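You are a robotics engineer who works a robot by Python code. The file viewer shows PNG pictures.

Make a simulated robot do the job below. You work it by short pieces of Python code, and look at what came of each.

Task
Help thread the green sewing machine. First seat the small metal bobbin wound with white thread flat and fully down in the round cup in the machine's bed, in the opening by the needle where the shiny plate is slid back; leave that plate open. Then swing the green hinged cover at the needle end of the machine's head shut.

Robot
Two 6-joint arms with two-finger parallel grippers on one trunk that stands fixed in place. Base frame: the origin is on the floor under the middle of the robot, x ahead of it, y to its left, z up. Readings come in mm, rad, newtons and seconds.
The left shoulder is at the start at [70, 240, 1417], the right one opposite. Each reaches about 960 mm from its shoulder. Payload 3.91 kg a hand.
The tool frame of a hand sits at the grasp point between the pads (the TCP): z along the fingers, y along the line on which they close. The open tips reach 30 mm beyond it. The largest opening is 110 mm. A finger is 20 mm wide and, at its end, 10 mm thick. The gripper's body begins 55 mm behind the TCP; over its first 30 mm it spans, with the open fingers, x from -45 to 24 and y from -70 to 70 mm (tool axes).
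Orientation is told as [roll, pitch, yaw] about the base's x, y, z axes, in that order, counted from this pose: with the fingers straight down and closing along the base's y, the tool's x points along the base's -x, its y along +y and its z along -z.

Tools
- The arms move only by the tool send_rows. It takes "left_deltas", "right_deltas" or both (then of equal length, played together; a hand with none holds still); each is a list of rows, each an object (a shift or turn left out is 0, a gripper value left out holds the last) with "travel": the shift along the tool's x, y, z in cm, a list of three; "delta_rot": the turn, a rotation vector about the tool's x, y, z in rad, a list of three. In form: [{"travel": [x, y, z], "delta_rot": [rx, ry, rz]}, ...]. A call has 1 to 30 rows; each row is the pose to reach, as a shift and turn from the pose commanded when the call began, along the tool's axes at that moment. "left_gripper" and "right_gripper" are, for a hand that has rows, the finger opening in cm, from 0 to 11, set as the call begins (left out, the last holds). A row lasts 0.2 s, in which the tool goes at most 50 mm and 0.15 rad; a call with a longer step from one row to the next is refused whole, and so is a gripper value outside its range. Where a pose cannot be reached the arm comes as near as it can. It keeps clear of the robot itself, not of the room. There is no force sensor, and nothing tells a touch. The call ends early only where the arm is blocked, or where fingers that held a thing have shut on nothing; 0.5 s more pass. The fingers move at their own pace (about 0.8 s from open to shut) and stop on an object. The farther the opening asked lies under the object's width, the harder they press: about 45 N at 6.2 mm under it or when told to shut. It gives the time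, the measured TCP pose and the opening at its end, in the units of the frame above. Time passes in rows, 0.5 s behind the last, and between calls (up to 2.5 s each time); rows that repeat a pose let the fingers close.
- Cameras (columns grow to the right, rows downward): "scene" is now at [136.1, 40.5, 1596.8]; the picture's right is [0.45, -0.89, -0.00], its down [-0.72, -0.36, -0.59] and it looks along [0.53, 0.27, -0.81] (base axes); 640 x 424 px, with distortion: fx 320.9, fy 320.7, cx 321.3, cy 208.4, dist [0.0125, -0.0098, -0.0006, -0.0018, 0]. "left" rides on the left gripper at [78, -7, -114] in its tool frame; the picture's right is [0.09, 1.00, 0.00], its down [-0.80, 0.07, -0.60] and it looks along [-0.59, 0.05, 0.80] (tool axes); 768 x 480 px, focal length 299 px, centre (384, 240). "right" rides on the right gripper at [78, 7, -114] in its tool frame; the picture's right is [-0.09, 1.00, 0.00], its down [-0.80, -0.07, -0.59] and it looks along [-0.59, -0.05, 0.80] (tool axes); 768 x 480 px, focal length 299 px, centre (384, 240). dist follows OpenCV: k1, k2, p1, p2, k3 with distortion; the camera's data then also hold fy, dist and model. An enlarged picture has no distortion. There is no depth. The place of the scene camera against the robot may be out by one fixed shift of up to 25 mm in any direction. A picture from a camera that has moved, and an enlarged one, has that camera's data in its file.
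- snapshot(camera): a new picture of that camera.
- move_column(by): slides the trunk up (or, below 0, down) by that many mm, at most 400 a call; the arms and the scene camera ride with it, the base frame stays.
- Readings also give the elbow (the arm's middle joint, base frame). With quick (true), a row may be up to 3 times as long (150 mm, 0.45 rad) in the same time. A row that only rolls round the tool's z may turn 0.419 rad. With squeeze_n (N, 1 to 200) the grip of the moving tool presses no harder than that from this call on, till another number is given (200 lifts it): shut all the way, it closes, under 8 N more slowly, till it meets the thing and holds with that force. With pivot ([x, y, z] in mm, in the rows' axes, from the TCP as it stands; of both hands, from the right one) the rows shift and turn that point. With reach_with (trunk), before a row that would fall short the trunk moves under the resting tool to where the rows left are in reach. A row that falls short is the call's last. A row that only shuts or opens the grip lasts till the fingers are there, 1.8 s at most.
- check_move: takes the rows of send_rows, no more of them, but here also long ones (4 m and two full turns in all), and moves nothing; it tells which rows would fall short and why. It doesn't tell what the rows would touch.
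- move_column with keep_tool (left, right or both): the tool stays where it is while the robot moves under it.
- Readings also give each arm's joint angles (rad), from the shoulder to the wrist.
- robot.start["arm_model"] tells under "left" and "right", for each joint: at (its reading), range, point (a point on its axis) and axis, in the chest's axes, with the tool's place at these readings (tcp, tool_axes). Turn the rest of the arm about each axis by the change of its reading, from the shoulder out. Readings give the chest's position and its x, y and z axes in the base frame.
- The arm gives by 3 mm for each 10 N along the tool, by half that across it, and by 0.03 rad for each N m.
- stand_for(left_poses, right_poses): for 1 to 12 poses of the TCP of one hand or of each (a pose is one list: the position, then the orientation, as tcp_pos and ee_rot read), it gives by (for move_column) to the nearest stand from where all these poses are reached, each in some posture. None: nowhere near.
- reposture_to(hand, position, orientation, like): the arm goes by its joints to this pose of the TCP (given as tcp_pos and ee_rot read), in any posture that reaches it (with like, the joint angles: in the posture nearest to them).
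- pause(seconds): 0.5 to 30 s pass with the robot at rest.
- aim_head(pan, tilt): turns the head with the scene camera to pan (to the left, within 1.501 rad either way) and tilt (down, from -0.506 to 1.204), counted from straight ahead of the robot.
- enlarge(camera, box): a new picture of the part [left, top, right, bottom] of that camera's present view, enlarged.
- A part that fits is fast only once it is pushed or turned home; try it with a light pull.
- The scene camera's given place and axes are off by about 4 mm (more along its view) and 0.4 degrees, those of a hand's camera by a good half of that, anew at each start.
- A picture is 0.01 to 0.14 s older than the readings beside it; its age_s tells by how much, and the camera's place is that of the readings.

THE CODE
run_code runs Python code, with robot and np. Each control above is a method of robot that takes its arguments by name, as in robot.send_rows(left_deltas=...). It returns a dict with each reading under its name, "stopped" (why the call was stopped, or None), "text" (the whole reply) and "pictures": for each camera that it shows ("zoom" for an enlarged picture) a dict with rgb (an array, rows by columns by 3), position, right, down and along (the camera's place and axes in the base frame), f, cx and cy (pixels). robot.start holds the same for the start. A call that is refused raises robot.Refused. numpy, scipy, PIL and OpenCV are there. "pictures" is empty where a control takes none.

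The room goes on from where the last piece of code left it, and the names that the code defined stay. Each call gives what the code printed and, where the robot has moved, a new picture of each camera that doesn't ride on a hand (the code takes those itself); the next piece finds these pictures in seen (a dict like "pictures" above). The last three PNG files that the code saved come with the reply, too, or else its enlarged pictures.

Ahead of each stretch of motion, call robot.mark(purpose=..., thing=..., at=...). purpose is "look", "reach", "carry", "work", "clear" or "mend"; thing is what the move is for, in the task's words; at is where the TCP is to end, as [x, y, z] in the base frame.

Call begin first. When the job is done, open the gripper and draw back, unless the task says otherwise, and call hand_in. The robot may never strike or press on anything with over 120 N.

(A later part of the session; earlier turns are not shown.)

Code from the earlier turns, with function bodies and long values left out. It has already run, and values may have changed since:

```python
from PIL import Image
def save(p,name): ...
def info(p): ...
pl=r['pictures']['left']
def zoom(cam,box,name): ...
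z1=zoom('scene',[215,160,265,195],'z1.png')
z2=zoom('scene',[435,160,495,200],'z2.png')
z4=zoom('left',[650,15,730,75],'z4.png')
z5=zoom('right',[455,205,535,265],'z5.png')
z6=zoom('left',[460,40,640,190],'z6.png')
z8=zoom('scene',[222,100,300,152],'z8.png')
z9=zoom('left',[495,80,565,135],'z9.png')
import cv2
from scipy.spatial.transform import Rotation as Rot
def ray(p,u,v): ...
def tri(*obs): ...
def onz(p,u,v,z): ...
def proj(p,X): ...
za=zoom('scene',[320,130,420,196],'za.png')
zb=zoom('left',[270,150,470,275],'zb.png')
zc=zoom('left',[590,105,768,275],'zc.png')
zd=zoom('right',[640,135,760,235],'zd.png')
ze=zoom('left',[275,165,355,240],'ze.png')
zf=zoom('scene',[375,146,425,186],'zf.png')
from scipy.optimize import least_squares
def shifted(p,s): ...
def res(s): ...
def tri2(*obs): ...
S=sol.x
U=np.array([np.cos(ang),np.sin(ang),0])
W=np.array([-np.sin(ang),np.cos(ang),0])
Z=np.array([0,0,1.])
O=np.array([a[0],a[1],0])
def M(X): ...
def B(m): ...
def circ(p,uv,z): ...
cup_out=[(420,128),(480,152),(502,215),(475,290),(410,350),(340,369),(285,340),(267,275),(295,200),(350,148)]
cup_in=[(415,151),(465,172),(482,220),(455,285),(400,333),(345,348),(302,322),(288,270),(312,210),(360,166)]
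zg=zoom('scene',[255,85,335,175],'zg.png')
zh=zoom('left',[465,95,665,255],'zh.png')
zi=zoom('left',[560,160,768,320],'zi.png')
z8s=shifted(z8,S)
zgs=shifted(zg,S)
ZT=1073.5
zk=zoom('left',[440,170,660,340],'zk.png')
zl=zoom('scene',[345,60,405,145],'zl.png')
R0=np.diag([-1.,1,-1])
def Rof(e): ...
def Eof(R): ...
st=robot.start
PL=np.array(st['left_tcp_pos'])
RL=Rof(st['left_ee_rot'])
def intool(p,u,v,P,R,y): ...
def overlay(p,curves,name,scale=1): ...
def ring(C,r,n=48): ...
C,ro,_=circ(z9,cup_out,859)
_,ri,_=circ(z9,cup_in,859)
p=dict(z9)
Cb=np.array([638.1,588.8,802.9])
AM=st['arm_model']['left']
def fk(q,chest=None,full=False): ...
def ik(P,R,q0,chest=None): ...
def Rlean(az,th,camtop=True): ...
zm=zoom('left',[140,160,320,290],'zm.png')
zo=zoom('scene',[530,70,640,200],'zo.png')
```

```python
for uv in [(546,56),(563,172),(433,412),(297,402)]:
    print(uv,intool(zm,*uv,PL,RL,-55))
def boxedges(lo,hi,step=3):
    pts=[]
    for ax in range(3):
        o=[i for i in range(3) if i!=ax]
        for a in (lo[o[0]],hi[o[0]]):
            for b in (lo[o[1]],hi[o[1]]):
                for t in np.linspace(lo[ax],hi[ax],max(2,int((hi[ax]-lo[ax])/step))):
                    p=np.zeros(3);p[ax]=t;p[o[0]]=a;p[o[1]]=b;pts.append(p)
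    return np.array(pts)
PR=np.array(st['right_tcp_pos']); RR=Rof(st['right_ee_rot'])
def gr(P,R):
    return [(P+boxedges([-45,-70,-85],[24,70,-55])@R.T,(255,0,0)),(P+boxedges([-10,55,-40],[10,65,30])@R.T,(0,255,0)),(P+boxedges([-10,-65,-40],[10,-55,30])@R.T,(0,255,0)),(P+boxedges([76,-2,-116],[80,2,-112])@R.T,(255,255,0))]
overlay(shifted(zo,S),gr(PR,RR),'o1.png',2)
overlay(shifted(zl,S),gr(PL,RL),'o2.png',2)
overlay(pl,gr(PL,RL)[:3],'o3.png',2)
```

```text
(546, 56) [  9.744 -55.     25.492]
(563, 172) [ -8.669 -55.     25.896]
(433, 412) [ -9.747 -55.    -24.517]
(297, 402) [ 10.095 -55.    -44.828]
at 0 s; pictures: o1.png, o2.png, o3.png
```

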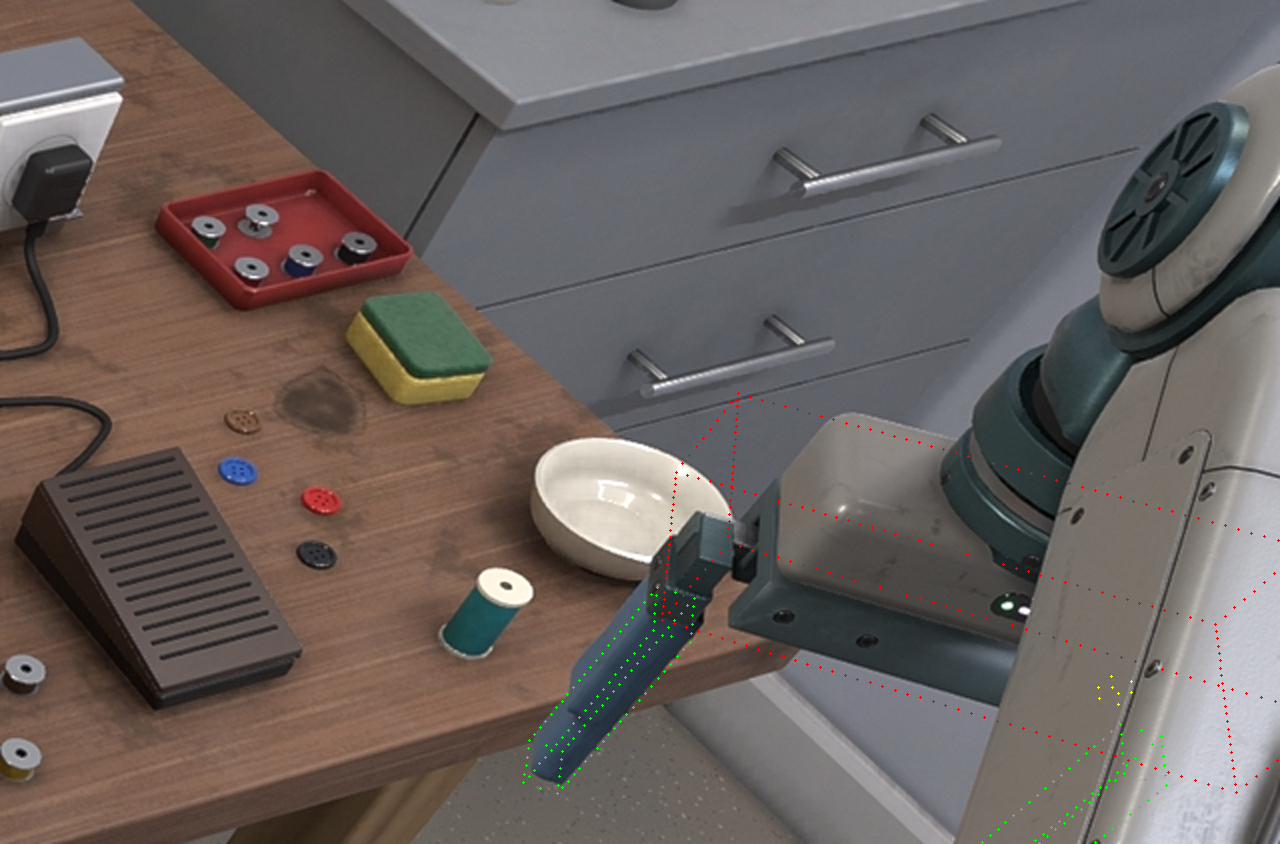

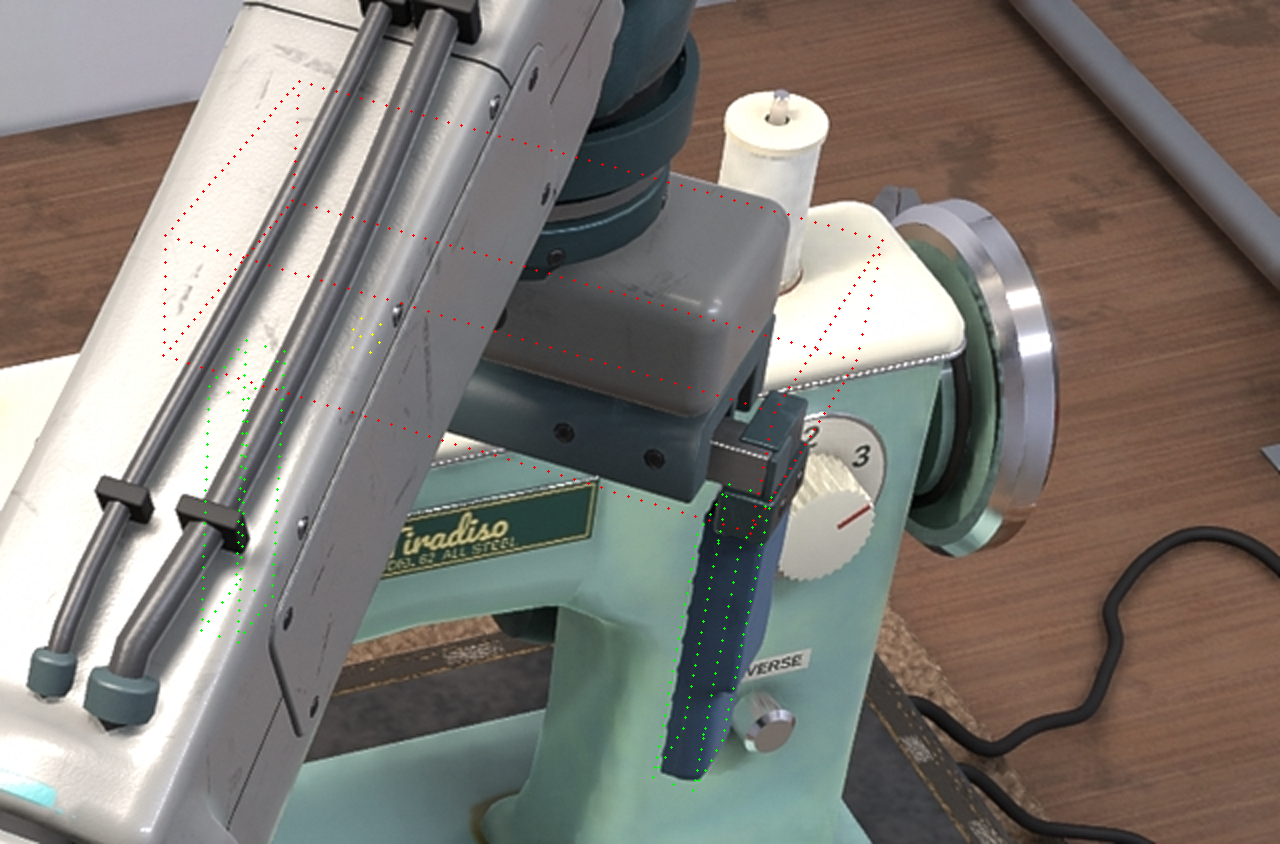

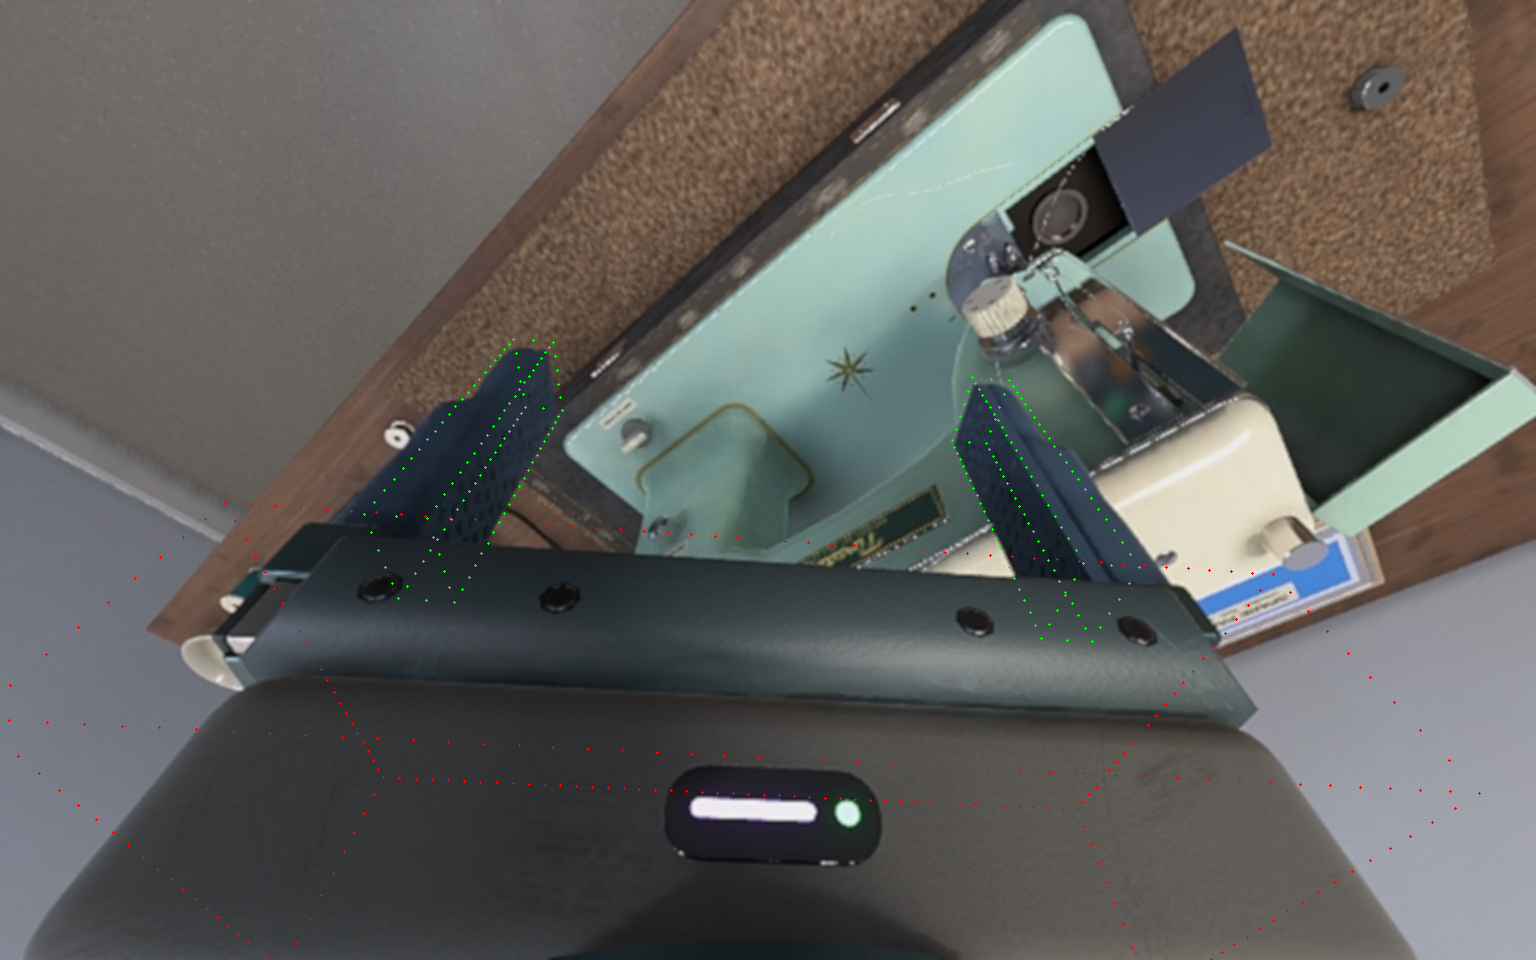

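```python
zp=zoom('scene',[175,165,255,218],'zp.png')
zq=zoom('left',[600,0,768,110],'zq.png')
ps=shifted(st['pictures']['scene'],S)
for z in (762,800,850,900): print(onz(ps,207,189,z))
print(M(onz(ps,300,250,762)),M(onz(ps,45,195,762)))
```

```text
[572.222 686.434 762.   ]
[551.992 656.407 800.   ]
[525.375 616.896 850.   ]
[498.757 577.386 900.   ]
[ -95.411 -186.181  762.   ] [-831.939  270.118  762.   ]
at 0 s; pictures: zp.png, zq.png
```

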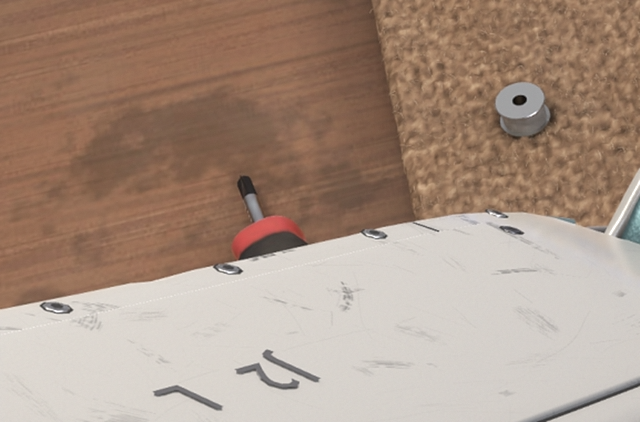

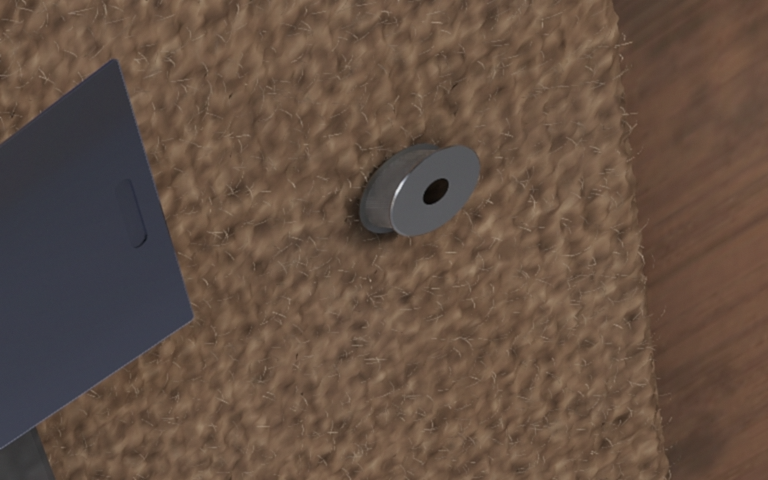

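```python
cmdP=PL.copy(); cmdR=RL.copy()
def rows_of(poses):
    return [dict(travel=(cmdR.T@(P-cmdP)/10).tolist(),delta_rot=Rot.from_matrix(cmdR.T@R).as_rotvec().tolist()) for P,R in poses]
def steps(poses):
    pp=[(cmdP,cmdR)]+list(poses)
    return np.array([(np.linalg.norm(b[0]-a[0]),Rot.from_matrix(a[1].T@b[1]).magnitude()) for a,b in zip(pp,pp[1:])])
def go(poses,**kw):
    global cmdP,cmdR,last,curP,curR
    r=robot.send_rows(left_deltas=rows_of(poses),**kw); last=r
    cmdP,cmdR=poses[-1][0].copy(),poses[-1][1].copy()
    curP=np.array(r['left_tcp_pos']); curR=Rof(r['left_ee_rot'])
    print('stopped',r['stopped'],'t',r['clock'],'P',curP,'err',curP-cmdP,'rot err',Rot.from_matrix(curR@cmdR.T).as_rotvec(),'w',r['left_width'],'q',r['left_joint angles'],'chest',r['chest position'])
    return r
def ease(n,a=0.2):
    t=np.linspace(0,1,2001); v=np.minimum(1,np.minimum(t,1-t)/a); s=np.cumsum(v); s=(s-s[0])/(s[-1]-s[0]); return np.interp(np.arange(1,n+1)/n,t,s)
def bez(ps,t):
    ps=[np.array(p,float) for p in ps]
    while len(ps)>1: ps=[a*(1-t)+b*t for a,b in zip(ps,ps[1:])]
    return ps[0]
def boxsurf(lo,hi,step=4):
    g=[np.linspace(l,h,max(2,int((h-l)/step)+1)) for l,h in zip(lo,hi)]
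    P=np.stack(np.meshgrid(*g,indexing='ij'),-1).reshape(-1,3)
    return P[(np.isclose(P,lo)|np.isclose(P,hi)).any(1)]
MB=np.array([U,W,Z])
def Bm(P): return O+np.array(P)@MB
HINGE=np.array([-4,63.,0])
def cover_pts(close=0):
    P=boxsurf([0,0,954],[55,20,1074],3); P=P[P[:,2]>=954+P[:,1]*1.5]
    e1=np.array([-0.927,-0.376,0]); e2=np.array([-0.376,0.927,0])
    Q=np.array([-6.4,62,0])+P[:,:1]*e1+P[:,1:2]*e2+P[:,2:]*Z
    return Bm(HINGE+Rot.from_rotvec(Z*np.radians(close)).apply(Q-HINGE))
OBS=dict(head=Bm(boxsurf([-3,0,954],[60,62,1084])),arm=Bm(boxsurf([60,0,990],[300,62,1084],8)),topknob=Bm(boxsurf([0,40,1084],[14,54,1097])),tension=Bm(boxsurf([20,-26,970],[47,0,1005])),lever=Bm(boxsurf([8,-24,1010],[22,0,1060])),
 foot=Bm(boxsurf([0,18,871],[20,50,954],3)),plate=Bm(boxsurf([-122,0,870],[-53,62.4,871.2],1.5)),cover=cover_pts(0))
def gboxes(w):
    return dict(f1=([-10,w/2,0],[10,w/2+10,28]),f2=([-10,-w/2-10,0],[10,-w/2,28]),f1b=([-12,w/2,-75],[12,w/2+15,0]),f2b=([-12,-w/2-15,-75],[12,-w/2,0]),body=([-45,-55,-115],[24,55,-55]),wrist=([-42,-42,-235],[42,42,-115]),cam=([60,-27,-130],[96,13,-102]))
def clear(P,R,w,obs=None,n=3):
    out=[]
    for on,pts in (obs or OBS).items():
        q=(pts-P)@R
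        for gn,(lo,hi) in gboxes(w).items():
            dd=np.maximum(np.array(lo)-q,q-np.array(hi)); d=np.linalg.norm(np.maximum(dd,0),axis=1)+np.minimum(dd.max(1),0)
            out.append((round(float(d.min()),1),on,gn))
    return sorted(out)[:n]
CORN=np.array([-9.5,0,27])
for th in (42,45,48,52):
    for az in (-15,-8,-3):
        R=Rlean(az,th); P=C+1.5*Z-R@CORN; print(th,az,clear(P,R,24,n=5),ik(P,R,[0.5,0.3,0,1.0,0,-0.7,2.9])[0][4:])
Rg=Rlean(0,46); Ppre=Cb+np.array([-15,0,55])-Rg@CORN
path=[]
for s in ease(29,0.15):
    P=bez([cmdP,[590,250,1130],[520,560,1080],Ppre],s)
    R=Rot.from_rotvec([0,-np.radians(46)*s,0]).as_matrix()@Rot.from_rotvec([0,0,np.pi*s]).as_matrix()@R0
    path.append((P,R))
print(steps(path).max(0))
q=np.array(AM['at'])
for P,R in path:
    q,e=ik(P,R,q); print(P.round(),q.round(2),clear(P,R,110,n=1))
print(robot.check_move(left_deltas=rows_of(path))['text'])
```

```text
42 -15 [(-3.9, 'cover', 'cam'), (3.4, 'foot', 'f1'), (4.9, 'plate', 'f2'), (7.7, 'plate', 'f2b'), (13.2, 'cover', 'body')] [ 0.682 -0.864  2.596]
42 -8 [(-2.2, 'cover', 'cam'), (2.5, 'foot', 'f1'), (3.8, 'plate', 'f2'), (7.7, 'plate', 'f2b'), (15.5, 'cover', 'body')] [ 0.544 -0.838  2.783]
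42 -3 [(-0.8, 'cover', 'cam'), (1.5, 'foot', 'f1'), (3.1, 'plate', 'f2'), (7.7, 'plate', 'f2b'), (13.3, 'foot', 'f1b')] [ 0.44  -0.828  2.918]
45 -15 [(-3.0, 'cover', 'cam'), (3.7, 'foot', 'f1'), (4.0, 'plate', 'f2'), (6.6, 'plate', 'f2b'), (14.9, 'plate', 'f1b')] [ 0.733 -0.807  2.563]
45 -8 [(-0.6, 'cover', 'cam'), (2.5, 'foot', 'f1'), (2.9, 'plate', 'f2'), (6.6, 'plate', 'f2b'), (17.2, 'plate', 'f1b')] [ 0.579 -0.776  2.762]
45 -3 [(1.2, 'cover', 'cam'), (1.5, 'foot', 'f1'), (2.4, 'plate', 'f2'), (6.6, 'plate', 'f2b'), (15.1, 'foot', 'f1b')] [ 0.461 -0.764  2.906]
48 -15 [(3.0, 'plate', 'f2'), (4.0, 'cover', 'cam'), (4.1, 'foot', 'f1'), (5.5, 'plate', 'f2b'), (13.4, 'plate', 'f1b')] [ 0.789 -0.749  2.522]
48 -8 [(2.2, 'plate', 'f2'), (2.8, 'foot', 'f1'), (5.5, 'plate', 'f2b'), (7.1, 'cover', 'cam'), (15.6, 'plate', 'f1b')] [ 0.618 -0.712  2.734]
48 -3 [(1.6, 'plate', 'f2'), (2.0, 'foot', 'f1'), (5.5, 'plate', 'f2b'), (9.5, 'cover', 'cam'), (16.9, 'foot', 'f1b')] [ 0.486 -0.699  2.89 ]
52 -15 [(1.7, 'plate', 'f2'), (4.0, 'plate', 'f2b'), (5.0, 'foot', 'f1'), (11.2, 'plate', 'f1b'), (11.8, 'plate', 'body')] [ 0.878 -0.674  2.452]
52 -8 [(0.9, 'plate', 'f2'), (3.7, 'foot', 'f1'), (4.0, 'plate', 'f2b'), (11.8, 'plate', 'body'), (13.4, 'plate', 'f1b')] [ 0.682 -0.627  2.683]
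52 -3 [(0.6, 'plate', 'f2'), (3.1, 'foot', 'f1'), (4.0, 'plate', 'f2b'), (11.8, 'plate', 'body'), (15.2, 'plate', 'f1b')] [ 0.527 -0.609  2.858]
[23.469  0.132]
[ 723.  239. 1101.] [ 0.84 -0.    0.    1.17 -0.   -2.    0.02] [(24.6, 'head', 'f1')]
[ 718.  240. 1102.] [ 0.82  0.    0.    1.21  0.   -2.01  0.06] [(28.3, 'lever', 'f1')]
[ 708.  242. 1104.] [ 0.79  0.    0.    1.27  0.   -2.03  0.13] [(26.8, 'lever', 'f1')]
[ 696.  246. 1106.] [ 0.75  0.01  0.    1.35  0.01 -2.04  0.23] [(29.4, 'lever', 'f1')]
[ 681.  254. 1107.] [ 0.7   0.03  0.    1.44  0.03 -2.05  0.36] [(39.5, 'lever', 'f1')]
[ 667.  264. 1108.] [ 0.66  0.05  0.    1.52  0.05 -2.06  0.49] [(53.1, 'lever', 'f1')]
[ 654.  276. 1108.] [ 0.62  0.08  0.    1.59  0.09 -2.06  0.62] [(66.9, 'lever', 'f1')]
[ 641.  289. 1107.] [ 0.58  0.12  0.    1.66  0.13 -2.04  0.76] [(80.7, 'lever', 'f2')]
[ 630.  305. 1105.] [ 0.54  0.17  0.    1.71  0.18 -2.02  0.9 ] [(64.6, 'lever', 'f2')]
[ 619.  321. 1102.] [ 0.5   0.23  0.    1.76  0.24 -1.99  1.04] [(51.6, 'lever', 'f2')]
[ 609.  339. 1099.] [ 0.46  0.29  0.    1.79  0.31 -1.95  1.19] [(40.6, 'lever', 'f2')]
[ 601.  358. 1094.] [ 0.41  0.35  0.    1.82  0.37 -1.89  1.34] [(39.6, 'lever', 'f2')]
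[ 593.  377. 1088.] [ 0.37  0.42  0.    1.84  0.44 -1.83  1.49] [(44.8, 'head', 'f2')]
[ 586.  397. 1081.] [ 0.32  0.5   0.    1.85  0.5  -1.75  1.64] [(50.1, 'cover', 'f2')]
[ 580.  417. 1072.] [ 0.27  0.57  0.    1.85  0.56 -1.65  1.78] [(47.8, 'cover', 'f2')]
[ 576.  437. 1063.] [ 0.22  0.63  0.    1.83  0.61 -1.56  1.92] [(51.8, 'cover', 'f2')]
[ 573.  457. 1053.] [ 0.17  0.69  0.    1.81  0.65 -1.45  2.05] [(65.2, 'cover', 'f2')]
[ 571.  477. 1041.] [ 0.13  0.74  0.    1.79  0.69 -1.35  2.17] [(81.1, 'cover', 'f2')]
[ 570.  495. 1028.] [ 0.09  0.77  0.    1.75  0.72 -1.24  2.28] [(101.0, 'cover', 'f2')]
[ 570.  513. 1014.] [ 0.06  0.79  0.    1.7   0.75 -1.15  2.38] [(121.0, 'cover', 'f2')]
[572. 529. 999.] [ 0.04  0.8   0.    1.65  0.77 -1.05  2.46] [(109.6, 'plate', 'f1')]
[575. 544. 982.] [ 0.03  0.8   0.    1.59  0.79 -0.97  2.54] [(97.4, 'plate', 'f1')]
[580. 557. 965.] [ 0.04  0.78  0.    1.51  0.81 -0.89  2.6 ] [(86.3, 'plate', 'f1')]
[585. 569. 945.] [ 0.05  0.76  0.    1.43  0.84 -0.82  2.65] [(75.3, 'plate', 'f1')]
[593. 578. 925.] [ 0.07  0.73  0.    1.35  0.88 -0.75  2.69] [(63.9, 'plate', 'f1')]
[600. 584. 907.] [ 0.1   0.7   0.    1.27  0.91 -0.69  2.71] [(54.5, 'plate', 'f1')]
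[605. 587. 894.] [ 0.12  0.67  0.    1.21  0.94 -0.65  2.71] [(48.2, 'plate', 'f1')]
[609. 588. 886.] [ 0.14  0.66  0.    1.17  0.97 -0.63  2.71] [(44.9, 'plate', 'f1')]
[610. 589. 883.] [ 0.15  0.65  0.    1.15  0.97 -0.62  2.7 ] [(43.8, 'plate', 'f1')]
left hand would fall short: row 2, 3, 4, 5, 6, 7, 8, 9, 29 (row 2: joint 5 at its end (1 is at the shoulder); short by 5.0 mm and 0.035 rad; another posture of the arm reaches the last pose; with reach_with the robot looks for a place from which the rows are in reach)
at 0 s; pictures: scene
```

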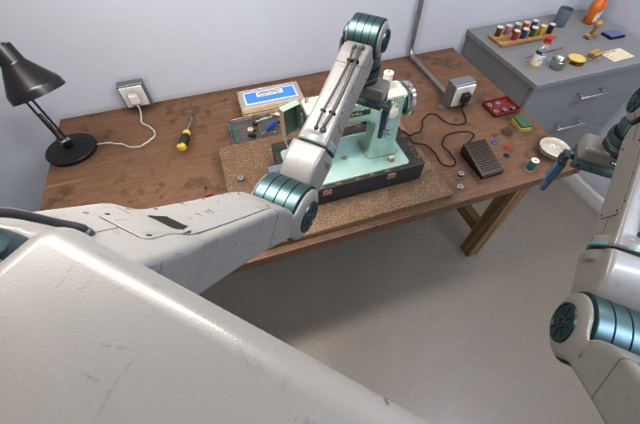

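```python
TH=47
def reach_path(az,n=29):
    Rg=Rlean(az,TH); h=np.array([np.cos(np.radians(az)),np.sin(np.radians(az)),0]); Ppre=Cb-15*h+55*Z-Rg@CORN
    path=[]
    for s in ease(n,0.15):
        P=bez([cmdP,[590,240,1105],[520,560,1060],Ppre],s)
        k=1-(1-s)**1.7
        R=Rot.from_rotvec(np.cross(h,Z)*np.radians(TH)*k).as_matrix()@Rot.from_rotvec([0,0,(np.pi+np.radians(az))*s]).as_matrix()@R0
        path.append((P,R))
    assert np.allclose(path[-1][1],Rg,atol=1e-6)
    return path
for az in (0,-8):
    path=reach_path(az); print(steps(path).max(0))
    print(robot.check_move(left_deltas=rows_of(path))['text'])
    Rg=Rlean(az,TH)
    for az2 in (-8,-14):
        Rc=Rlean(az2,TH)
        full=path[::3]+[path[-1],(Cb-6*Z-Rg@CORN,Rg),(Cb+100*Z-Rg@CORN,Rg),(C+45*Z-[40,0,0]-Rc@CORN,Rc),(C+1.5*Z-Rc@CORN,Rc)]
        print(az,az2,len(full),robot.check_move(left_deltas=rows_of(full))['text'])
```

```text
[22.691  0.137]
left hand would fall short: row 29 (row 29: joint 6 at its end (1 is at the shoulder); short by 2.0 mm and 0.332 rad; another posture of the arm reaches the last pose; with reach_with the robot looks for a place from which the rows are in reach)
0 -8 15 left hand would fall short: row 11, 12, 13, 14 (row 11: joint 6 at its end (1 is at the shoulder); short by 2.0 mm and 0.332 rad; another posture of the arm reaches the last pose; with reach_with the robot looks for a place from which the rows are in reach)
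0 -14 15 left hand would fall short: row 11, 12, 13, 14 (row 11: joint 6 at its end (1 is at the shoulder); short by 2.0 mm and 0.332 rad; another posture of the arm reaches the last pose; with reach_with the robot looks for a place from which the rows are in reach)
[22.816  0.132]
every row is in reach
-8 -8 15 every row is in reach
-8 -14 15 every row is in reach
at 0 s; pictures: scene
```

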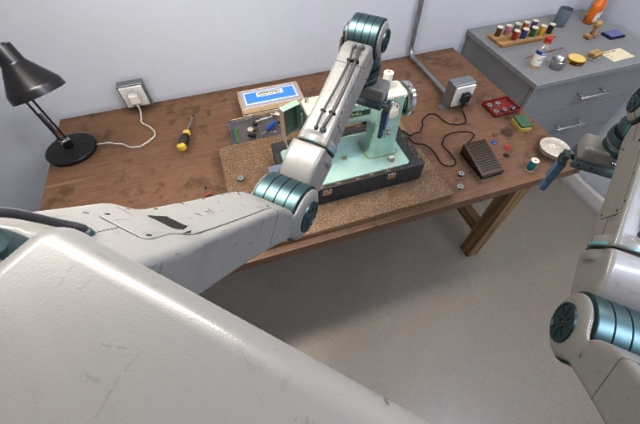

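```python
AZ=-10
path=reach_path(AZ,27); print(steps(path).max(0), min(clear(P,R,110 if i<8 else 40,n=1) for i,(P,R) in enumerate(path)))
t=robot.check_move(left_deltas=rows_of(path))['text']; print(t)
assert t.startswith('every')
robot.mark(purpose='reach',thing='bobbin wound with white thread',at=path[-1][0].tolist())
r=go(path,left_gripper=3.6)
p1=robot.snapshot(camera='left')['pictures']['left']; save(p1,'l.png'); P1,R1=curP.copy(),curR.copy()
u,v=proj(p1,Cb); print(u,v)
b1=zoom('left',[int(u-64),int(v-40),int(u+64),int(v+40)],'b1.png')
```

```text
[24.541  0.141] [(24.9, 'head', 'f1')]
every row is in reach
stopped None t 6.7 P [608.  594.9 885.6] err [-2.262  1.191  2.338] rot err [-0.003 -0.     0.001] w 36.2 q [0.157, 0.693, 0.0, 1.098, 1.269, -0.679, 2.346] chest [3.9, 2.1, 1415.9]
378.1721768705608 213.22768716186437
at 7 s; pictures: scene, l.png, b1.png
```

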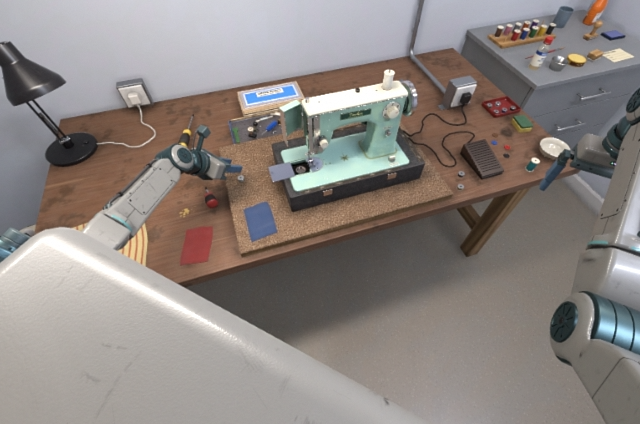

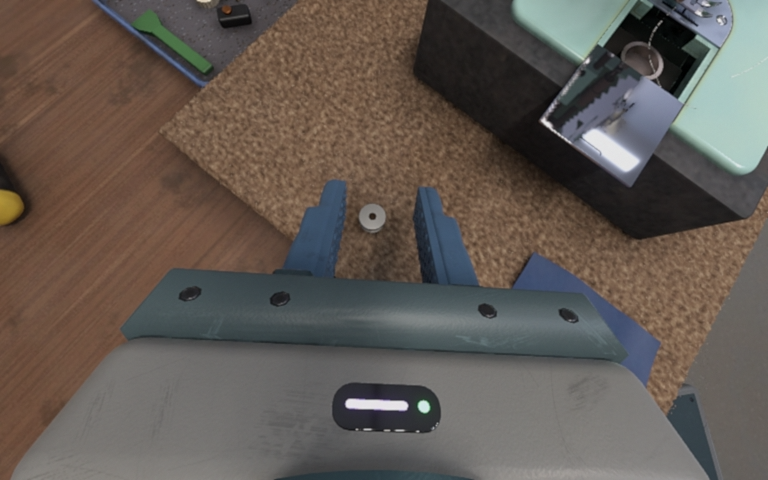

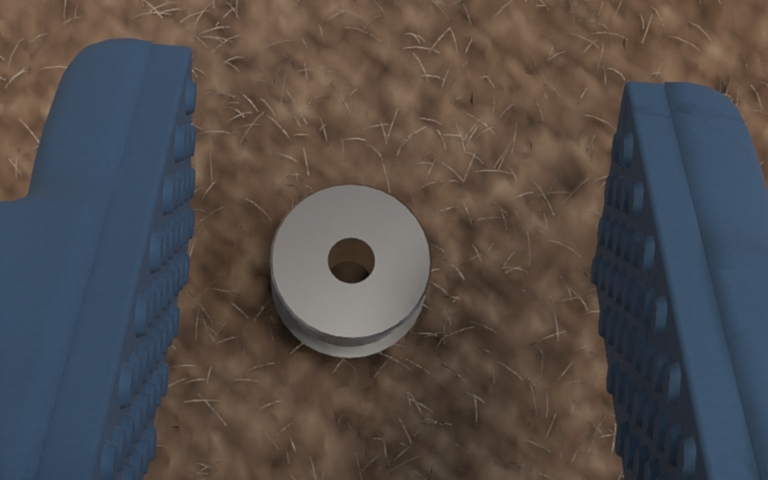

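```python
s1=zoom('scene',[180,118,270,190],'s1.png')
s2=zoom('scene',[280,150,335,186],'s2.png')
b2=zoom('left',[580,0,740,110],'b2.png')
info(s2); info(p1)
```

```text
{'position': array([ 134.6,   42.5, 1596.9]), 'right': array([ 0.453, -0.891, -0.   ]), 'down': array([-0.718, -0.365, -0.592]), 'along': array([ 0.528,  0.269, -0.806]), 'f': 3737.9, 'cx': 480.6, 'cy': 681.7, 'age_s': 0.019}
{'position': array([ 579.3,  605.8, 1020.4]), 'right': array([-0.113, -0.991,  0.067]), 'down': array([-0.979,  0.1  , -0.18 ]), 'along': array([ 0.171, -0.086, -0.981]), 'f': 298.8, 'cx': 384.0, 'cy': 240.0, 'age_s': 0.027}
at 7 s; pictures: s1.png, s2.png, b2.png
```

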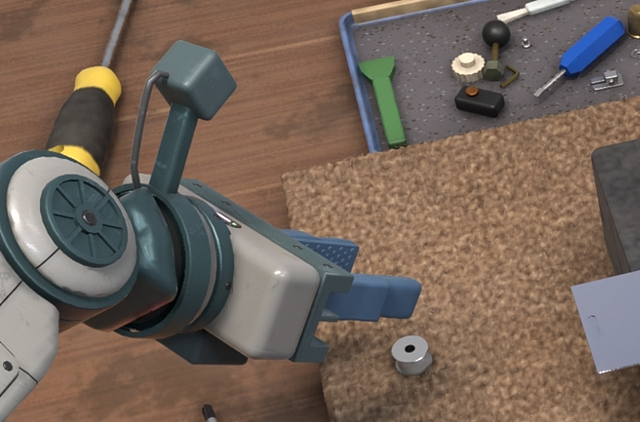

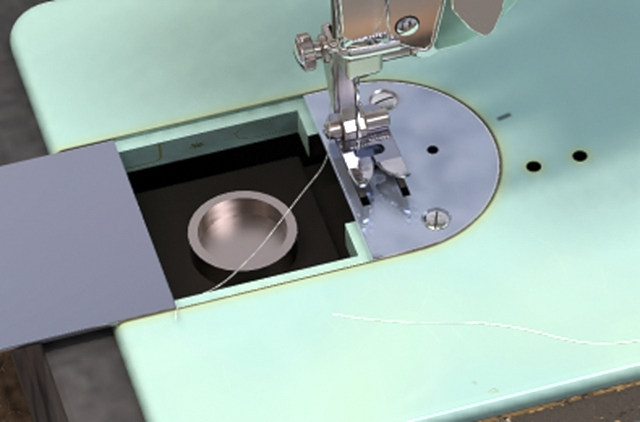

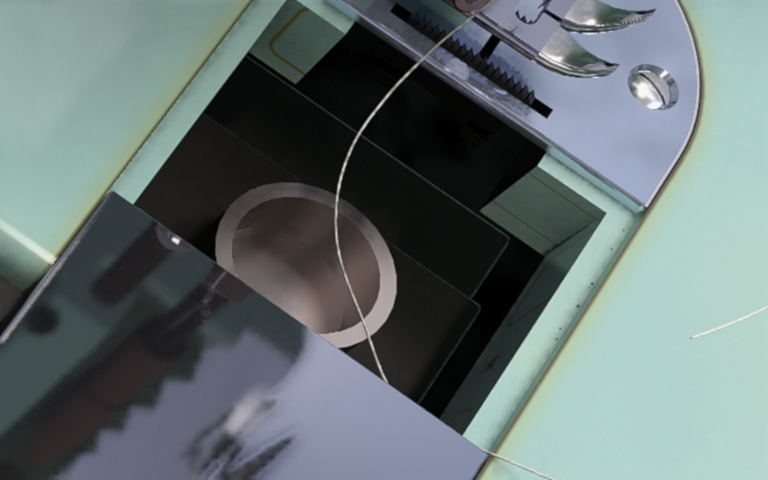

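```python
s3=zoom('scene',[262,88,352,188],'s3.png')
s4=zoom('scene',[120,170,300,280],'s4.png')
s5=zoom('scene',[215,155,265,190],'s5.png')
```

```text
at 7 s; pictures: s3.png, s4.png, s5.png
```

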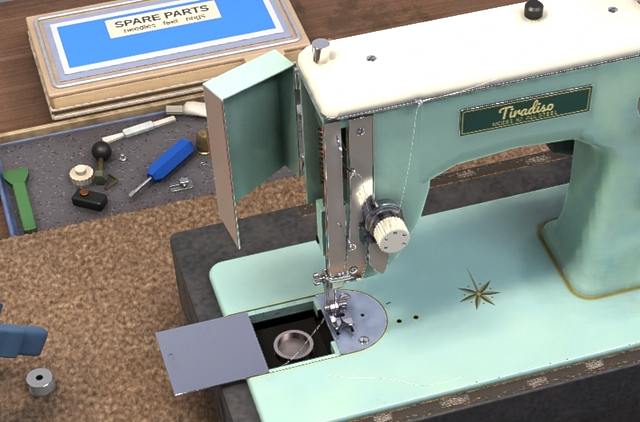

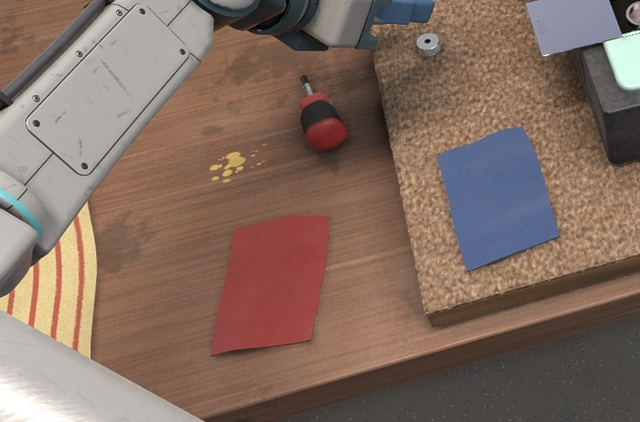

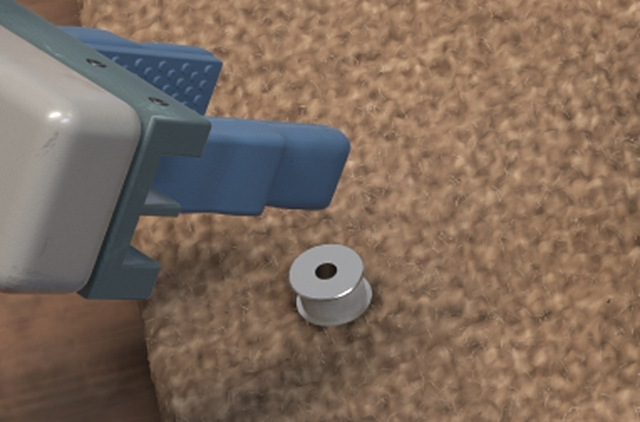

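```python
def corr(p,kind,x,R=None):
    q=dict(p)
    i={'L':0,'R':6,'S':12}[kind]; t=x[i:i+3]; rv=x[i+3:i+6]
    if kind=='S': A=np.eye(3)
    else: A=np.c_[p['right'],p['down'],p['along']]
    q['position']=p['position']+A@t
    Q=Rot.from_rotvec(A@rv).as_matrix()
    for k in ('right','down','along'): q[k]=Q@p[k]
    return q
PT={
'bob':[('S',z1,322,211),('L',z4,399,231),('L',b1,351.5,260),('S',s5,326,271)],
'screw':[('L',z6,176,267),('S',s2,436,218),('L',b2,653,87)],
'pb':[('L',z6,372,91),('S',s2,175,307),('L',b2,488,456)],
'pc':[('L',z6,443,251),('S',s2,114,141),('L',b2,111,191)],
'pa':[('L',z6,218,207),('S',s2,373,259),('L',b2,645,208)],
'h1':[('L',z6,116,344),('S',s2,533,166)],'h2':[('L',z6,85,366),('S',s2,580,156)],
'star':[('S',za,155,177),('L',zb,594,135),('S',s3,478,292)],
'brown':[('S',z2,281,137),('R',z5,388,362)],
'cov_t':[('S',z8,503,95),('L',zc,734,226)],'cov_b':[('S',z8,534,378),('L',zc,331,46)],
'knob':[('S',zg,374,62),('L',zi,422,354)],
}
lab=[((200,190),(408,240),(511,223)),((304,185),(283,294),(374,283)),((195,302),(354,70),(487,94)),((281,281),(265,149),(371,170))]
for i,(s,l,r) in enumerate(lab): PT['lab%d'%i]=[('S',zf,*s),('L',ze,*l),('R',zd,*r)]
CUPOBS=[('L',z9,cup_out,cup_in),
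('S',s2,[(188,231),(243,191),(297,229),(243,271),(203,203),(283,258)],[(197,231),(243,198),(287,230),(243,263)]),
('L',b2,[(216,243),(240,195),(285,182),(360,215),(396,280),(380,327)],[(232,246),(285,197),(345,220),(380,278),(362,320)])]
# finger corners (kind,pic,u,v,P,R,width,side,which)
FING=[('L',zk,207,63,PL,RL,110,1,1),('L',zk,179,148,PL,RL,110,1,-1),('L',zm,546,56,PL,RL,110,-1,1),('L',zm,563,172,PL,RL,110,-1,-1),
('L',b1,627,83,P1,R1,36.2,1,1),('L',b1,192,47,P1,R1,36.2,-1,1),('S',s5,222,62,P1,R1,36.2,-1,1)]
def rres(X,o,d): return np.cross(X-o,d)
def ba_res(x,show=False):
    out=[]
    for n,obs in PT.items():
        ob=[(corr(p,k,x),u,v) for k,p,u,v in obs]; out+=list(np.array(tri2(*ob))/0.35)
        if show: X,e=tri(*ob); print(n,X,M(X),e)
    Cc=x[18:21]
    for k,p,oo,ii in CUPOBS:
        q=corr(p,k,x); rr=[]
        for uv,rad in ((oo,x[21]),(ii,x[22])):
            rr+=[np.linalg.norm(onz(q,u,v,Cc[2])-Cc)-rad for u,v in uv]
        out+=list(np.array(rr)/0.7)
        if show: print('cup',np.round(rr,1))
    for k,p,u,v,P,R,w,sd,wh in FING:
        X=P+R@np.array([wh*x[23],sd*(w/2+x[24]),x[25]]); e=rres(X,*ray(corr(p,k,x),u,v)); out+=list(e/0.3)
        if show: print('fing',np.linalg.norm(e).round(2))
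    out+=list(x[0:3]/1.7)+list(x[3:6]/0.003)+list(x[6:9]/1.7)+list(x[9:12]/0.003)+list(x[12:15]/12)+list(x[15:18]/0.005)
    return np.array(out)
x0=np.r_[np.zeros(12),S,0,0,0,C,14.4,11.7,9.5,0.5,27]
sol=least_squares(ba_res,x0,x_scale=np.r_[[1,1,1,.003,.003,.003]*3,np.ones(8)]); X=sol.x
sd=np.sqrt(np.diag(np.linalg.inv(sol.jac.T@sol.jac)))
print(X,sd,sol.cost); ba_res(X,True)
```

```text
[ -0.305  -0.943  -1.055  -0.001   0.003   0.002  -0.45   -0.105   0.579
   0.001  -0.001   0.     -4.984 -10.405  -5.434   0.003   0.003   0.002
 711.935 404.398 858.27   14.557  11.845   9.638   1.055  28.973] [0.338 0.758 1.062 0.002 0.002 0.001 1.504 1.241 1.478 0.002 0.002 0.002
 2.453 2.405 2.501 0.002 0.003 0.002 0.459 0.225 0.883 0.154 0.164 0.15
 0.257 0.945] 15.00078892499903
bob [637.055 592.647 801.547] [-214.727  111.968  801.547] [0.11, 0.26, 0.17, 0.09]
screw [729.078 354.652 870.509] [ 18.631   8.751 870.509] [0.18, 0.18, 0.05]
pb [670.976 400.556 870.383] [-54.912   0.125 870.383] [0.29, 0.11, 0.26]
pc [715.894 445.265 869.821] [-54.765  63.501 869.821] [0.1, 0.11, 0.21]
pa [708.764 362.863 870.415] [ -1.539   0.193 870.415] [0.11, 0.04, 0.13]
h1 [757.704 340.603 870.278] [ 48.807  19.057 870.278] [0.0, 0.0]
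h2 [766.955 331.275 869.927] [ 61.944  19.004 869.927] [0.07, 0.07]
star [809.063 300.256 871.499] [113.653  26.845 871.499] [0.76, 0.07, 0.79]
brown [1017.985  -53.313  769.326] [511.394 -75.437 769.326] [0.06, 0.06]
cov_t [ 697.63   430.929 1074.605] [ -57.542   40.449 1074.605] [0.11, 0.11]
cov_b [697.743 432.229 954.096] [-58.382  41.449 954.096] [0.12, 0.12]
knob [ 746.239  389.522 1096.879] [   6.109   45.542 1096.879] [0.05, 0.05]
lab0 [847.539 165.929 868.931] [235.843 -40.932 868.931] [0.07, 0.06, 0.12]
lab1 [862.914 139.318 868.919] [265.532 -48.877 868.919] [0.13, 0.1, 0.06]
lab2 [816.571 154.134 856.392] [222.286 -71.171 856.392] [0.1, 0.06, 0.06]
lab3 [835.658 134.781 856.495] [249.467 -71.358 856.495] [0.2, 0.18, 0.14]
cup [-0.1  0.1  0.  -0.4 -0.4  0.2  0.1 -0.1 -0.2 -0.2 -0.1  0.2  0.3 -0.5
 -0.5  0.3  0.1  0.  -0.3 -0.2]
cup [-0.  -0.1  0.   0.1  0.3  0.4  0.3  0.   0.1 -0.1]
cup [-0.1  0.3  0.2 -0.3  0.1  0.   0.1  0.2 -0.2  0.2  0.1]
fing 0.21
fing 0.21
fing 0.42
fing 0.15
fing 0.22
fing 0.39
fing 0.17
at 7 s; pictures: none, as the robot has not moved
```

```python
Cb=np.array([637.05,592.65,801.5]); C=X[18:21].copy()
CORN=np.array([-9.7,0,29.2])
def fing(P,R,w):
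    return [(P+boxedges([-9.7,w/2+1,2],[9.7,w/2+10,29.2],1)@R.T,(0,255,0)),(P+boxedges([-9.7,-w/2-10,2],[9.7,-w/2-1,29.2],1)@R.T,(255,255,0))]
overlay(corr(s5,'S',X),fing(P1,R1,36.2)+[(ring(Cb,10.2),(255,0,0)),(ring(Cb-11*Z,10.2),(255,0,0))],'o1.png',2)
overlay(corr(b1,'L',X),fing(P1,R1,36.2)+[(ring(Cb,10.2),(255,0,0)),(ring(Cb-11*Z,10.2),(255,0,0))],'o2.png',1)
q=corr(p1,'L',X); A=np.c_[q['right'],q['down'],q['along']]
overlay(corr(s1,'S',X),[(q['position']+boxedges([-12,-12,-26],[12,12,-2],1)@A.T,(255,0,0)),(P1+boxedges([-24,-52,-110],[24,52,-50],2)@R1.T,(0,255,0))],'o3.png',2)
```

```text
at 7 s; pictures: o1.png, o2.png, o3.png
```

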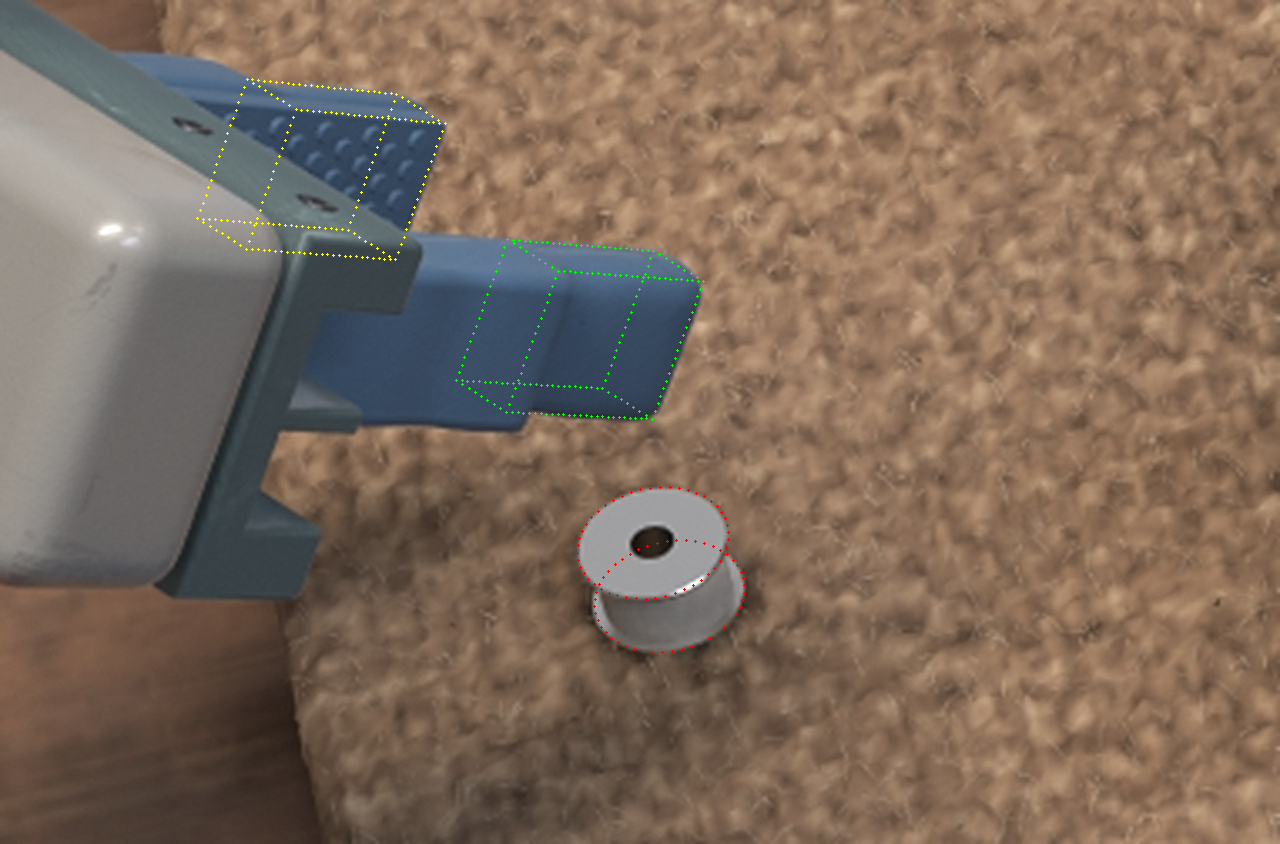

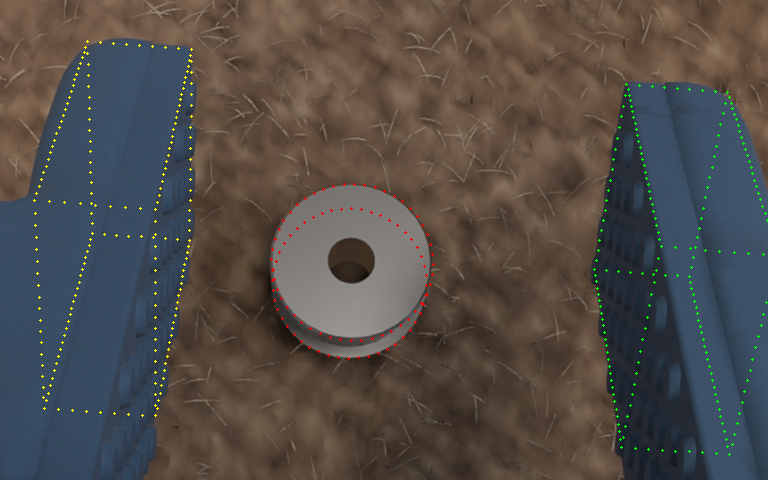

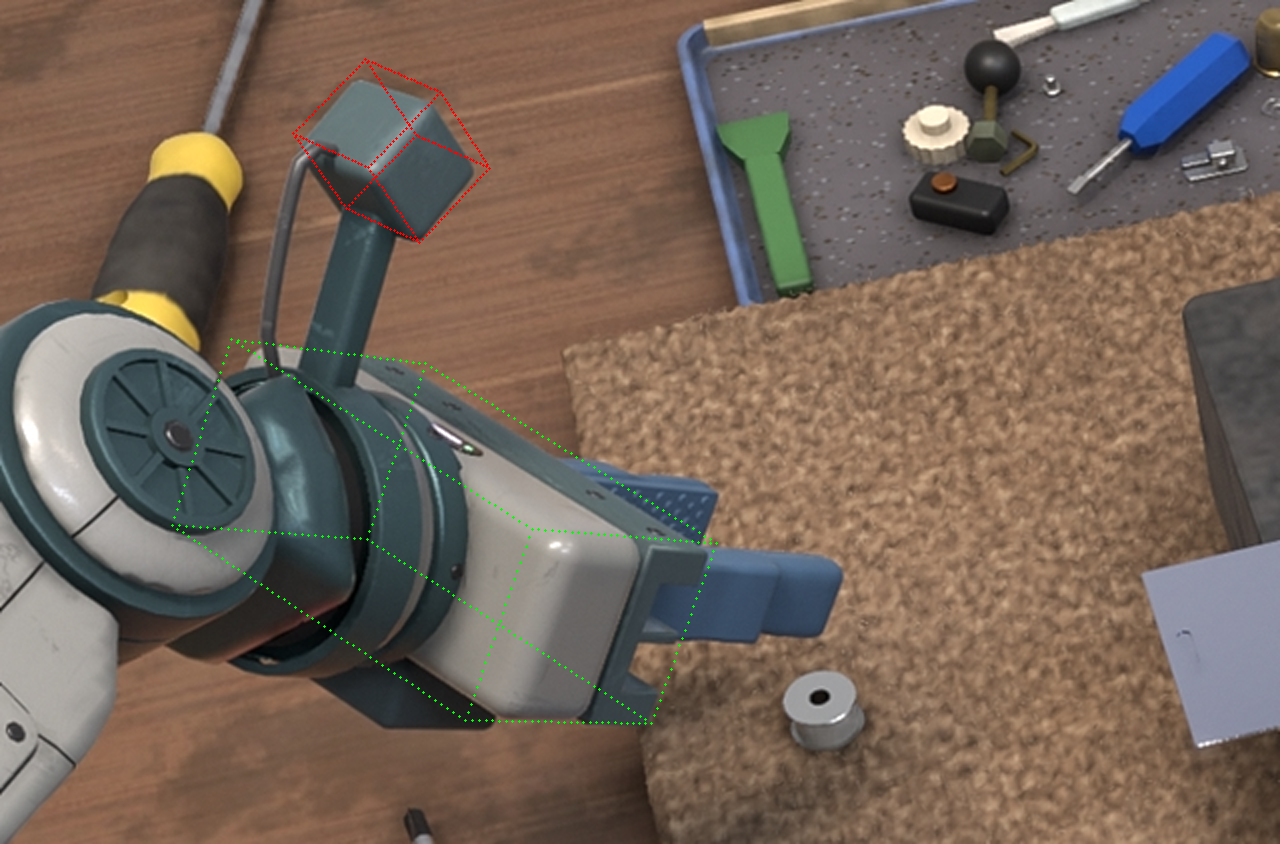

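```python
def gboxes(w):
    return dict(f1=([-10,w/2,0],[10,w/2+10,29.5]),f2=([-10,-w/2-10,0],[10,-w/2,29.5]),f1b=([-11,w/2,-75],[11,w/2+16,3]),f2b=([-11,-w/2-16,-75],[11,-w/2,3]),body=([-25,-54,-115],[25,54,-49]),conn=([-50,-25,-115],[-20,25,-55]),wrist=([-42,-42,-235],[42,42,-115]),cam=([70,-19,-138],[100,5,-108]))
def line(P,R,n,a=0.3,via=None):
    rv=Rot.from_matrix(R@cmdR.T).as_rotvec()
    return [(bez([cmdP]+(via or [])+[P],s),Rot.from_rotvec(rv*s).as_matrix()@cmdR) for s in ease(n,a)]
TH=45.5; Rg=Rlean(AZ,TH)
err=curP-cmdP
Pg=Cb-6*Z-Rg@CORN
path=line(Pg-err,Rg,7,via=[Pg-err+25*Z])
robot.mark(purpose='reach',thing='bobbin wound with white thread',at=Pg.tolist())
r=go(path,left_gripper=3.0); print(Pg)
P2,R2=curP.copy(),curR.copy()
b3=zoom('left',[320,175,448,255],'b3.png'); s6=zoom('scene',[215,158,265,193],'s6.png')
w=r['left_width']
overlay(corr(s6,'S',X),fing(P2,R2,w)+[(ring(Cb,10.2),(255,0,0)),(ring(Cb-11*Z,10.2),(255,0,0))],'o1.png',2)
overlay(corr(b3,'L',X),fing(P2,R2,w)+[(ring(Cb,10.2),(255,0,0)),(ring(Cb-11*Z,10.2),(255,0,0))],'o2.png',1)
```

```text
stopped None t 8.4 P [623.3 593.3 822. ] err [-2.197 -0.595  1.453] rot err [-0.002  0.001 -0.003] w 30.2 q [0.3, 0.592, 0.0, 0.796, 1.332, -0.658, 2.075] chest [4.3, 2.0, 1415.9]
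[623.235 595.086 822.885]
at 8 s; pictures: scene, s6.png, o1.png, o2.png
```

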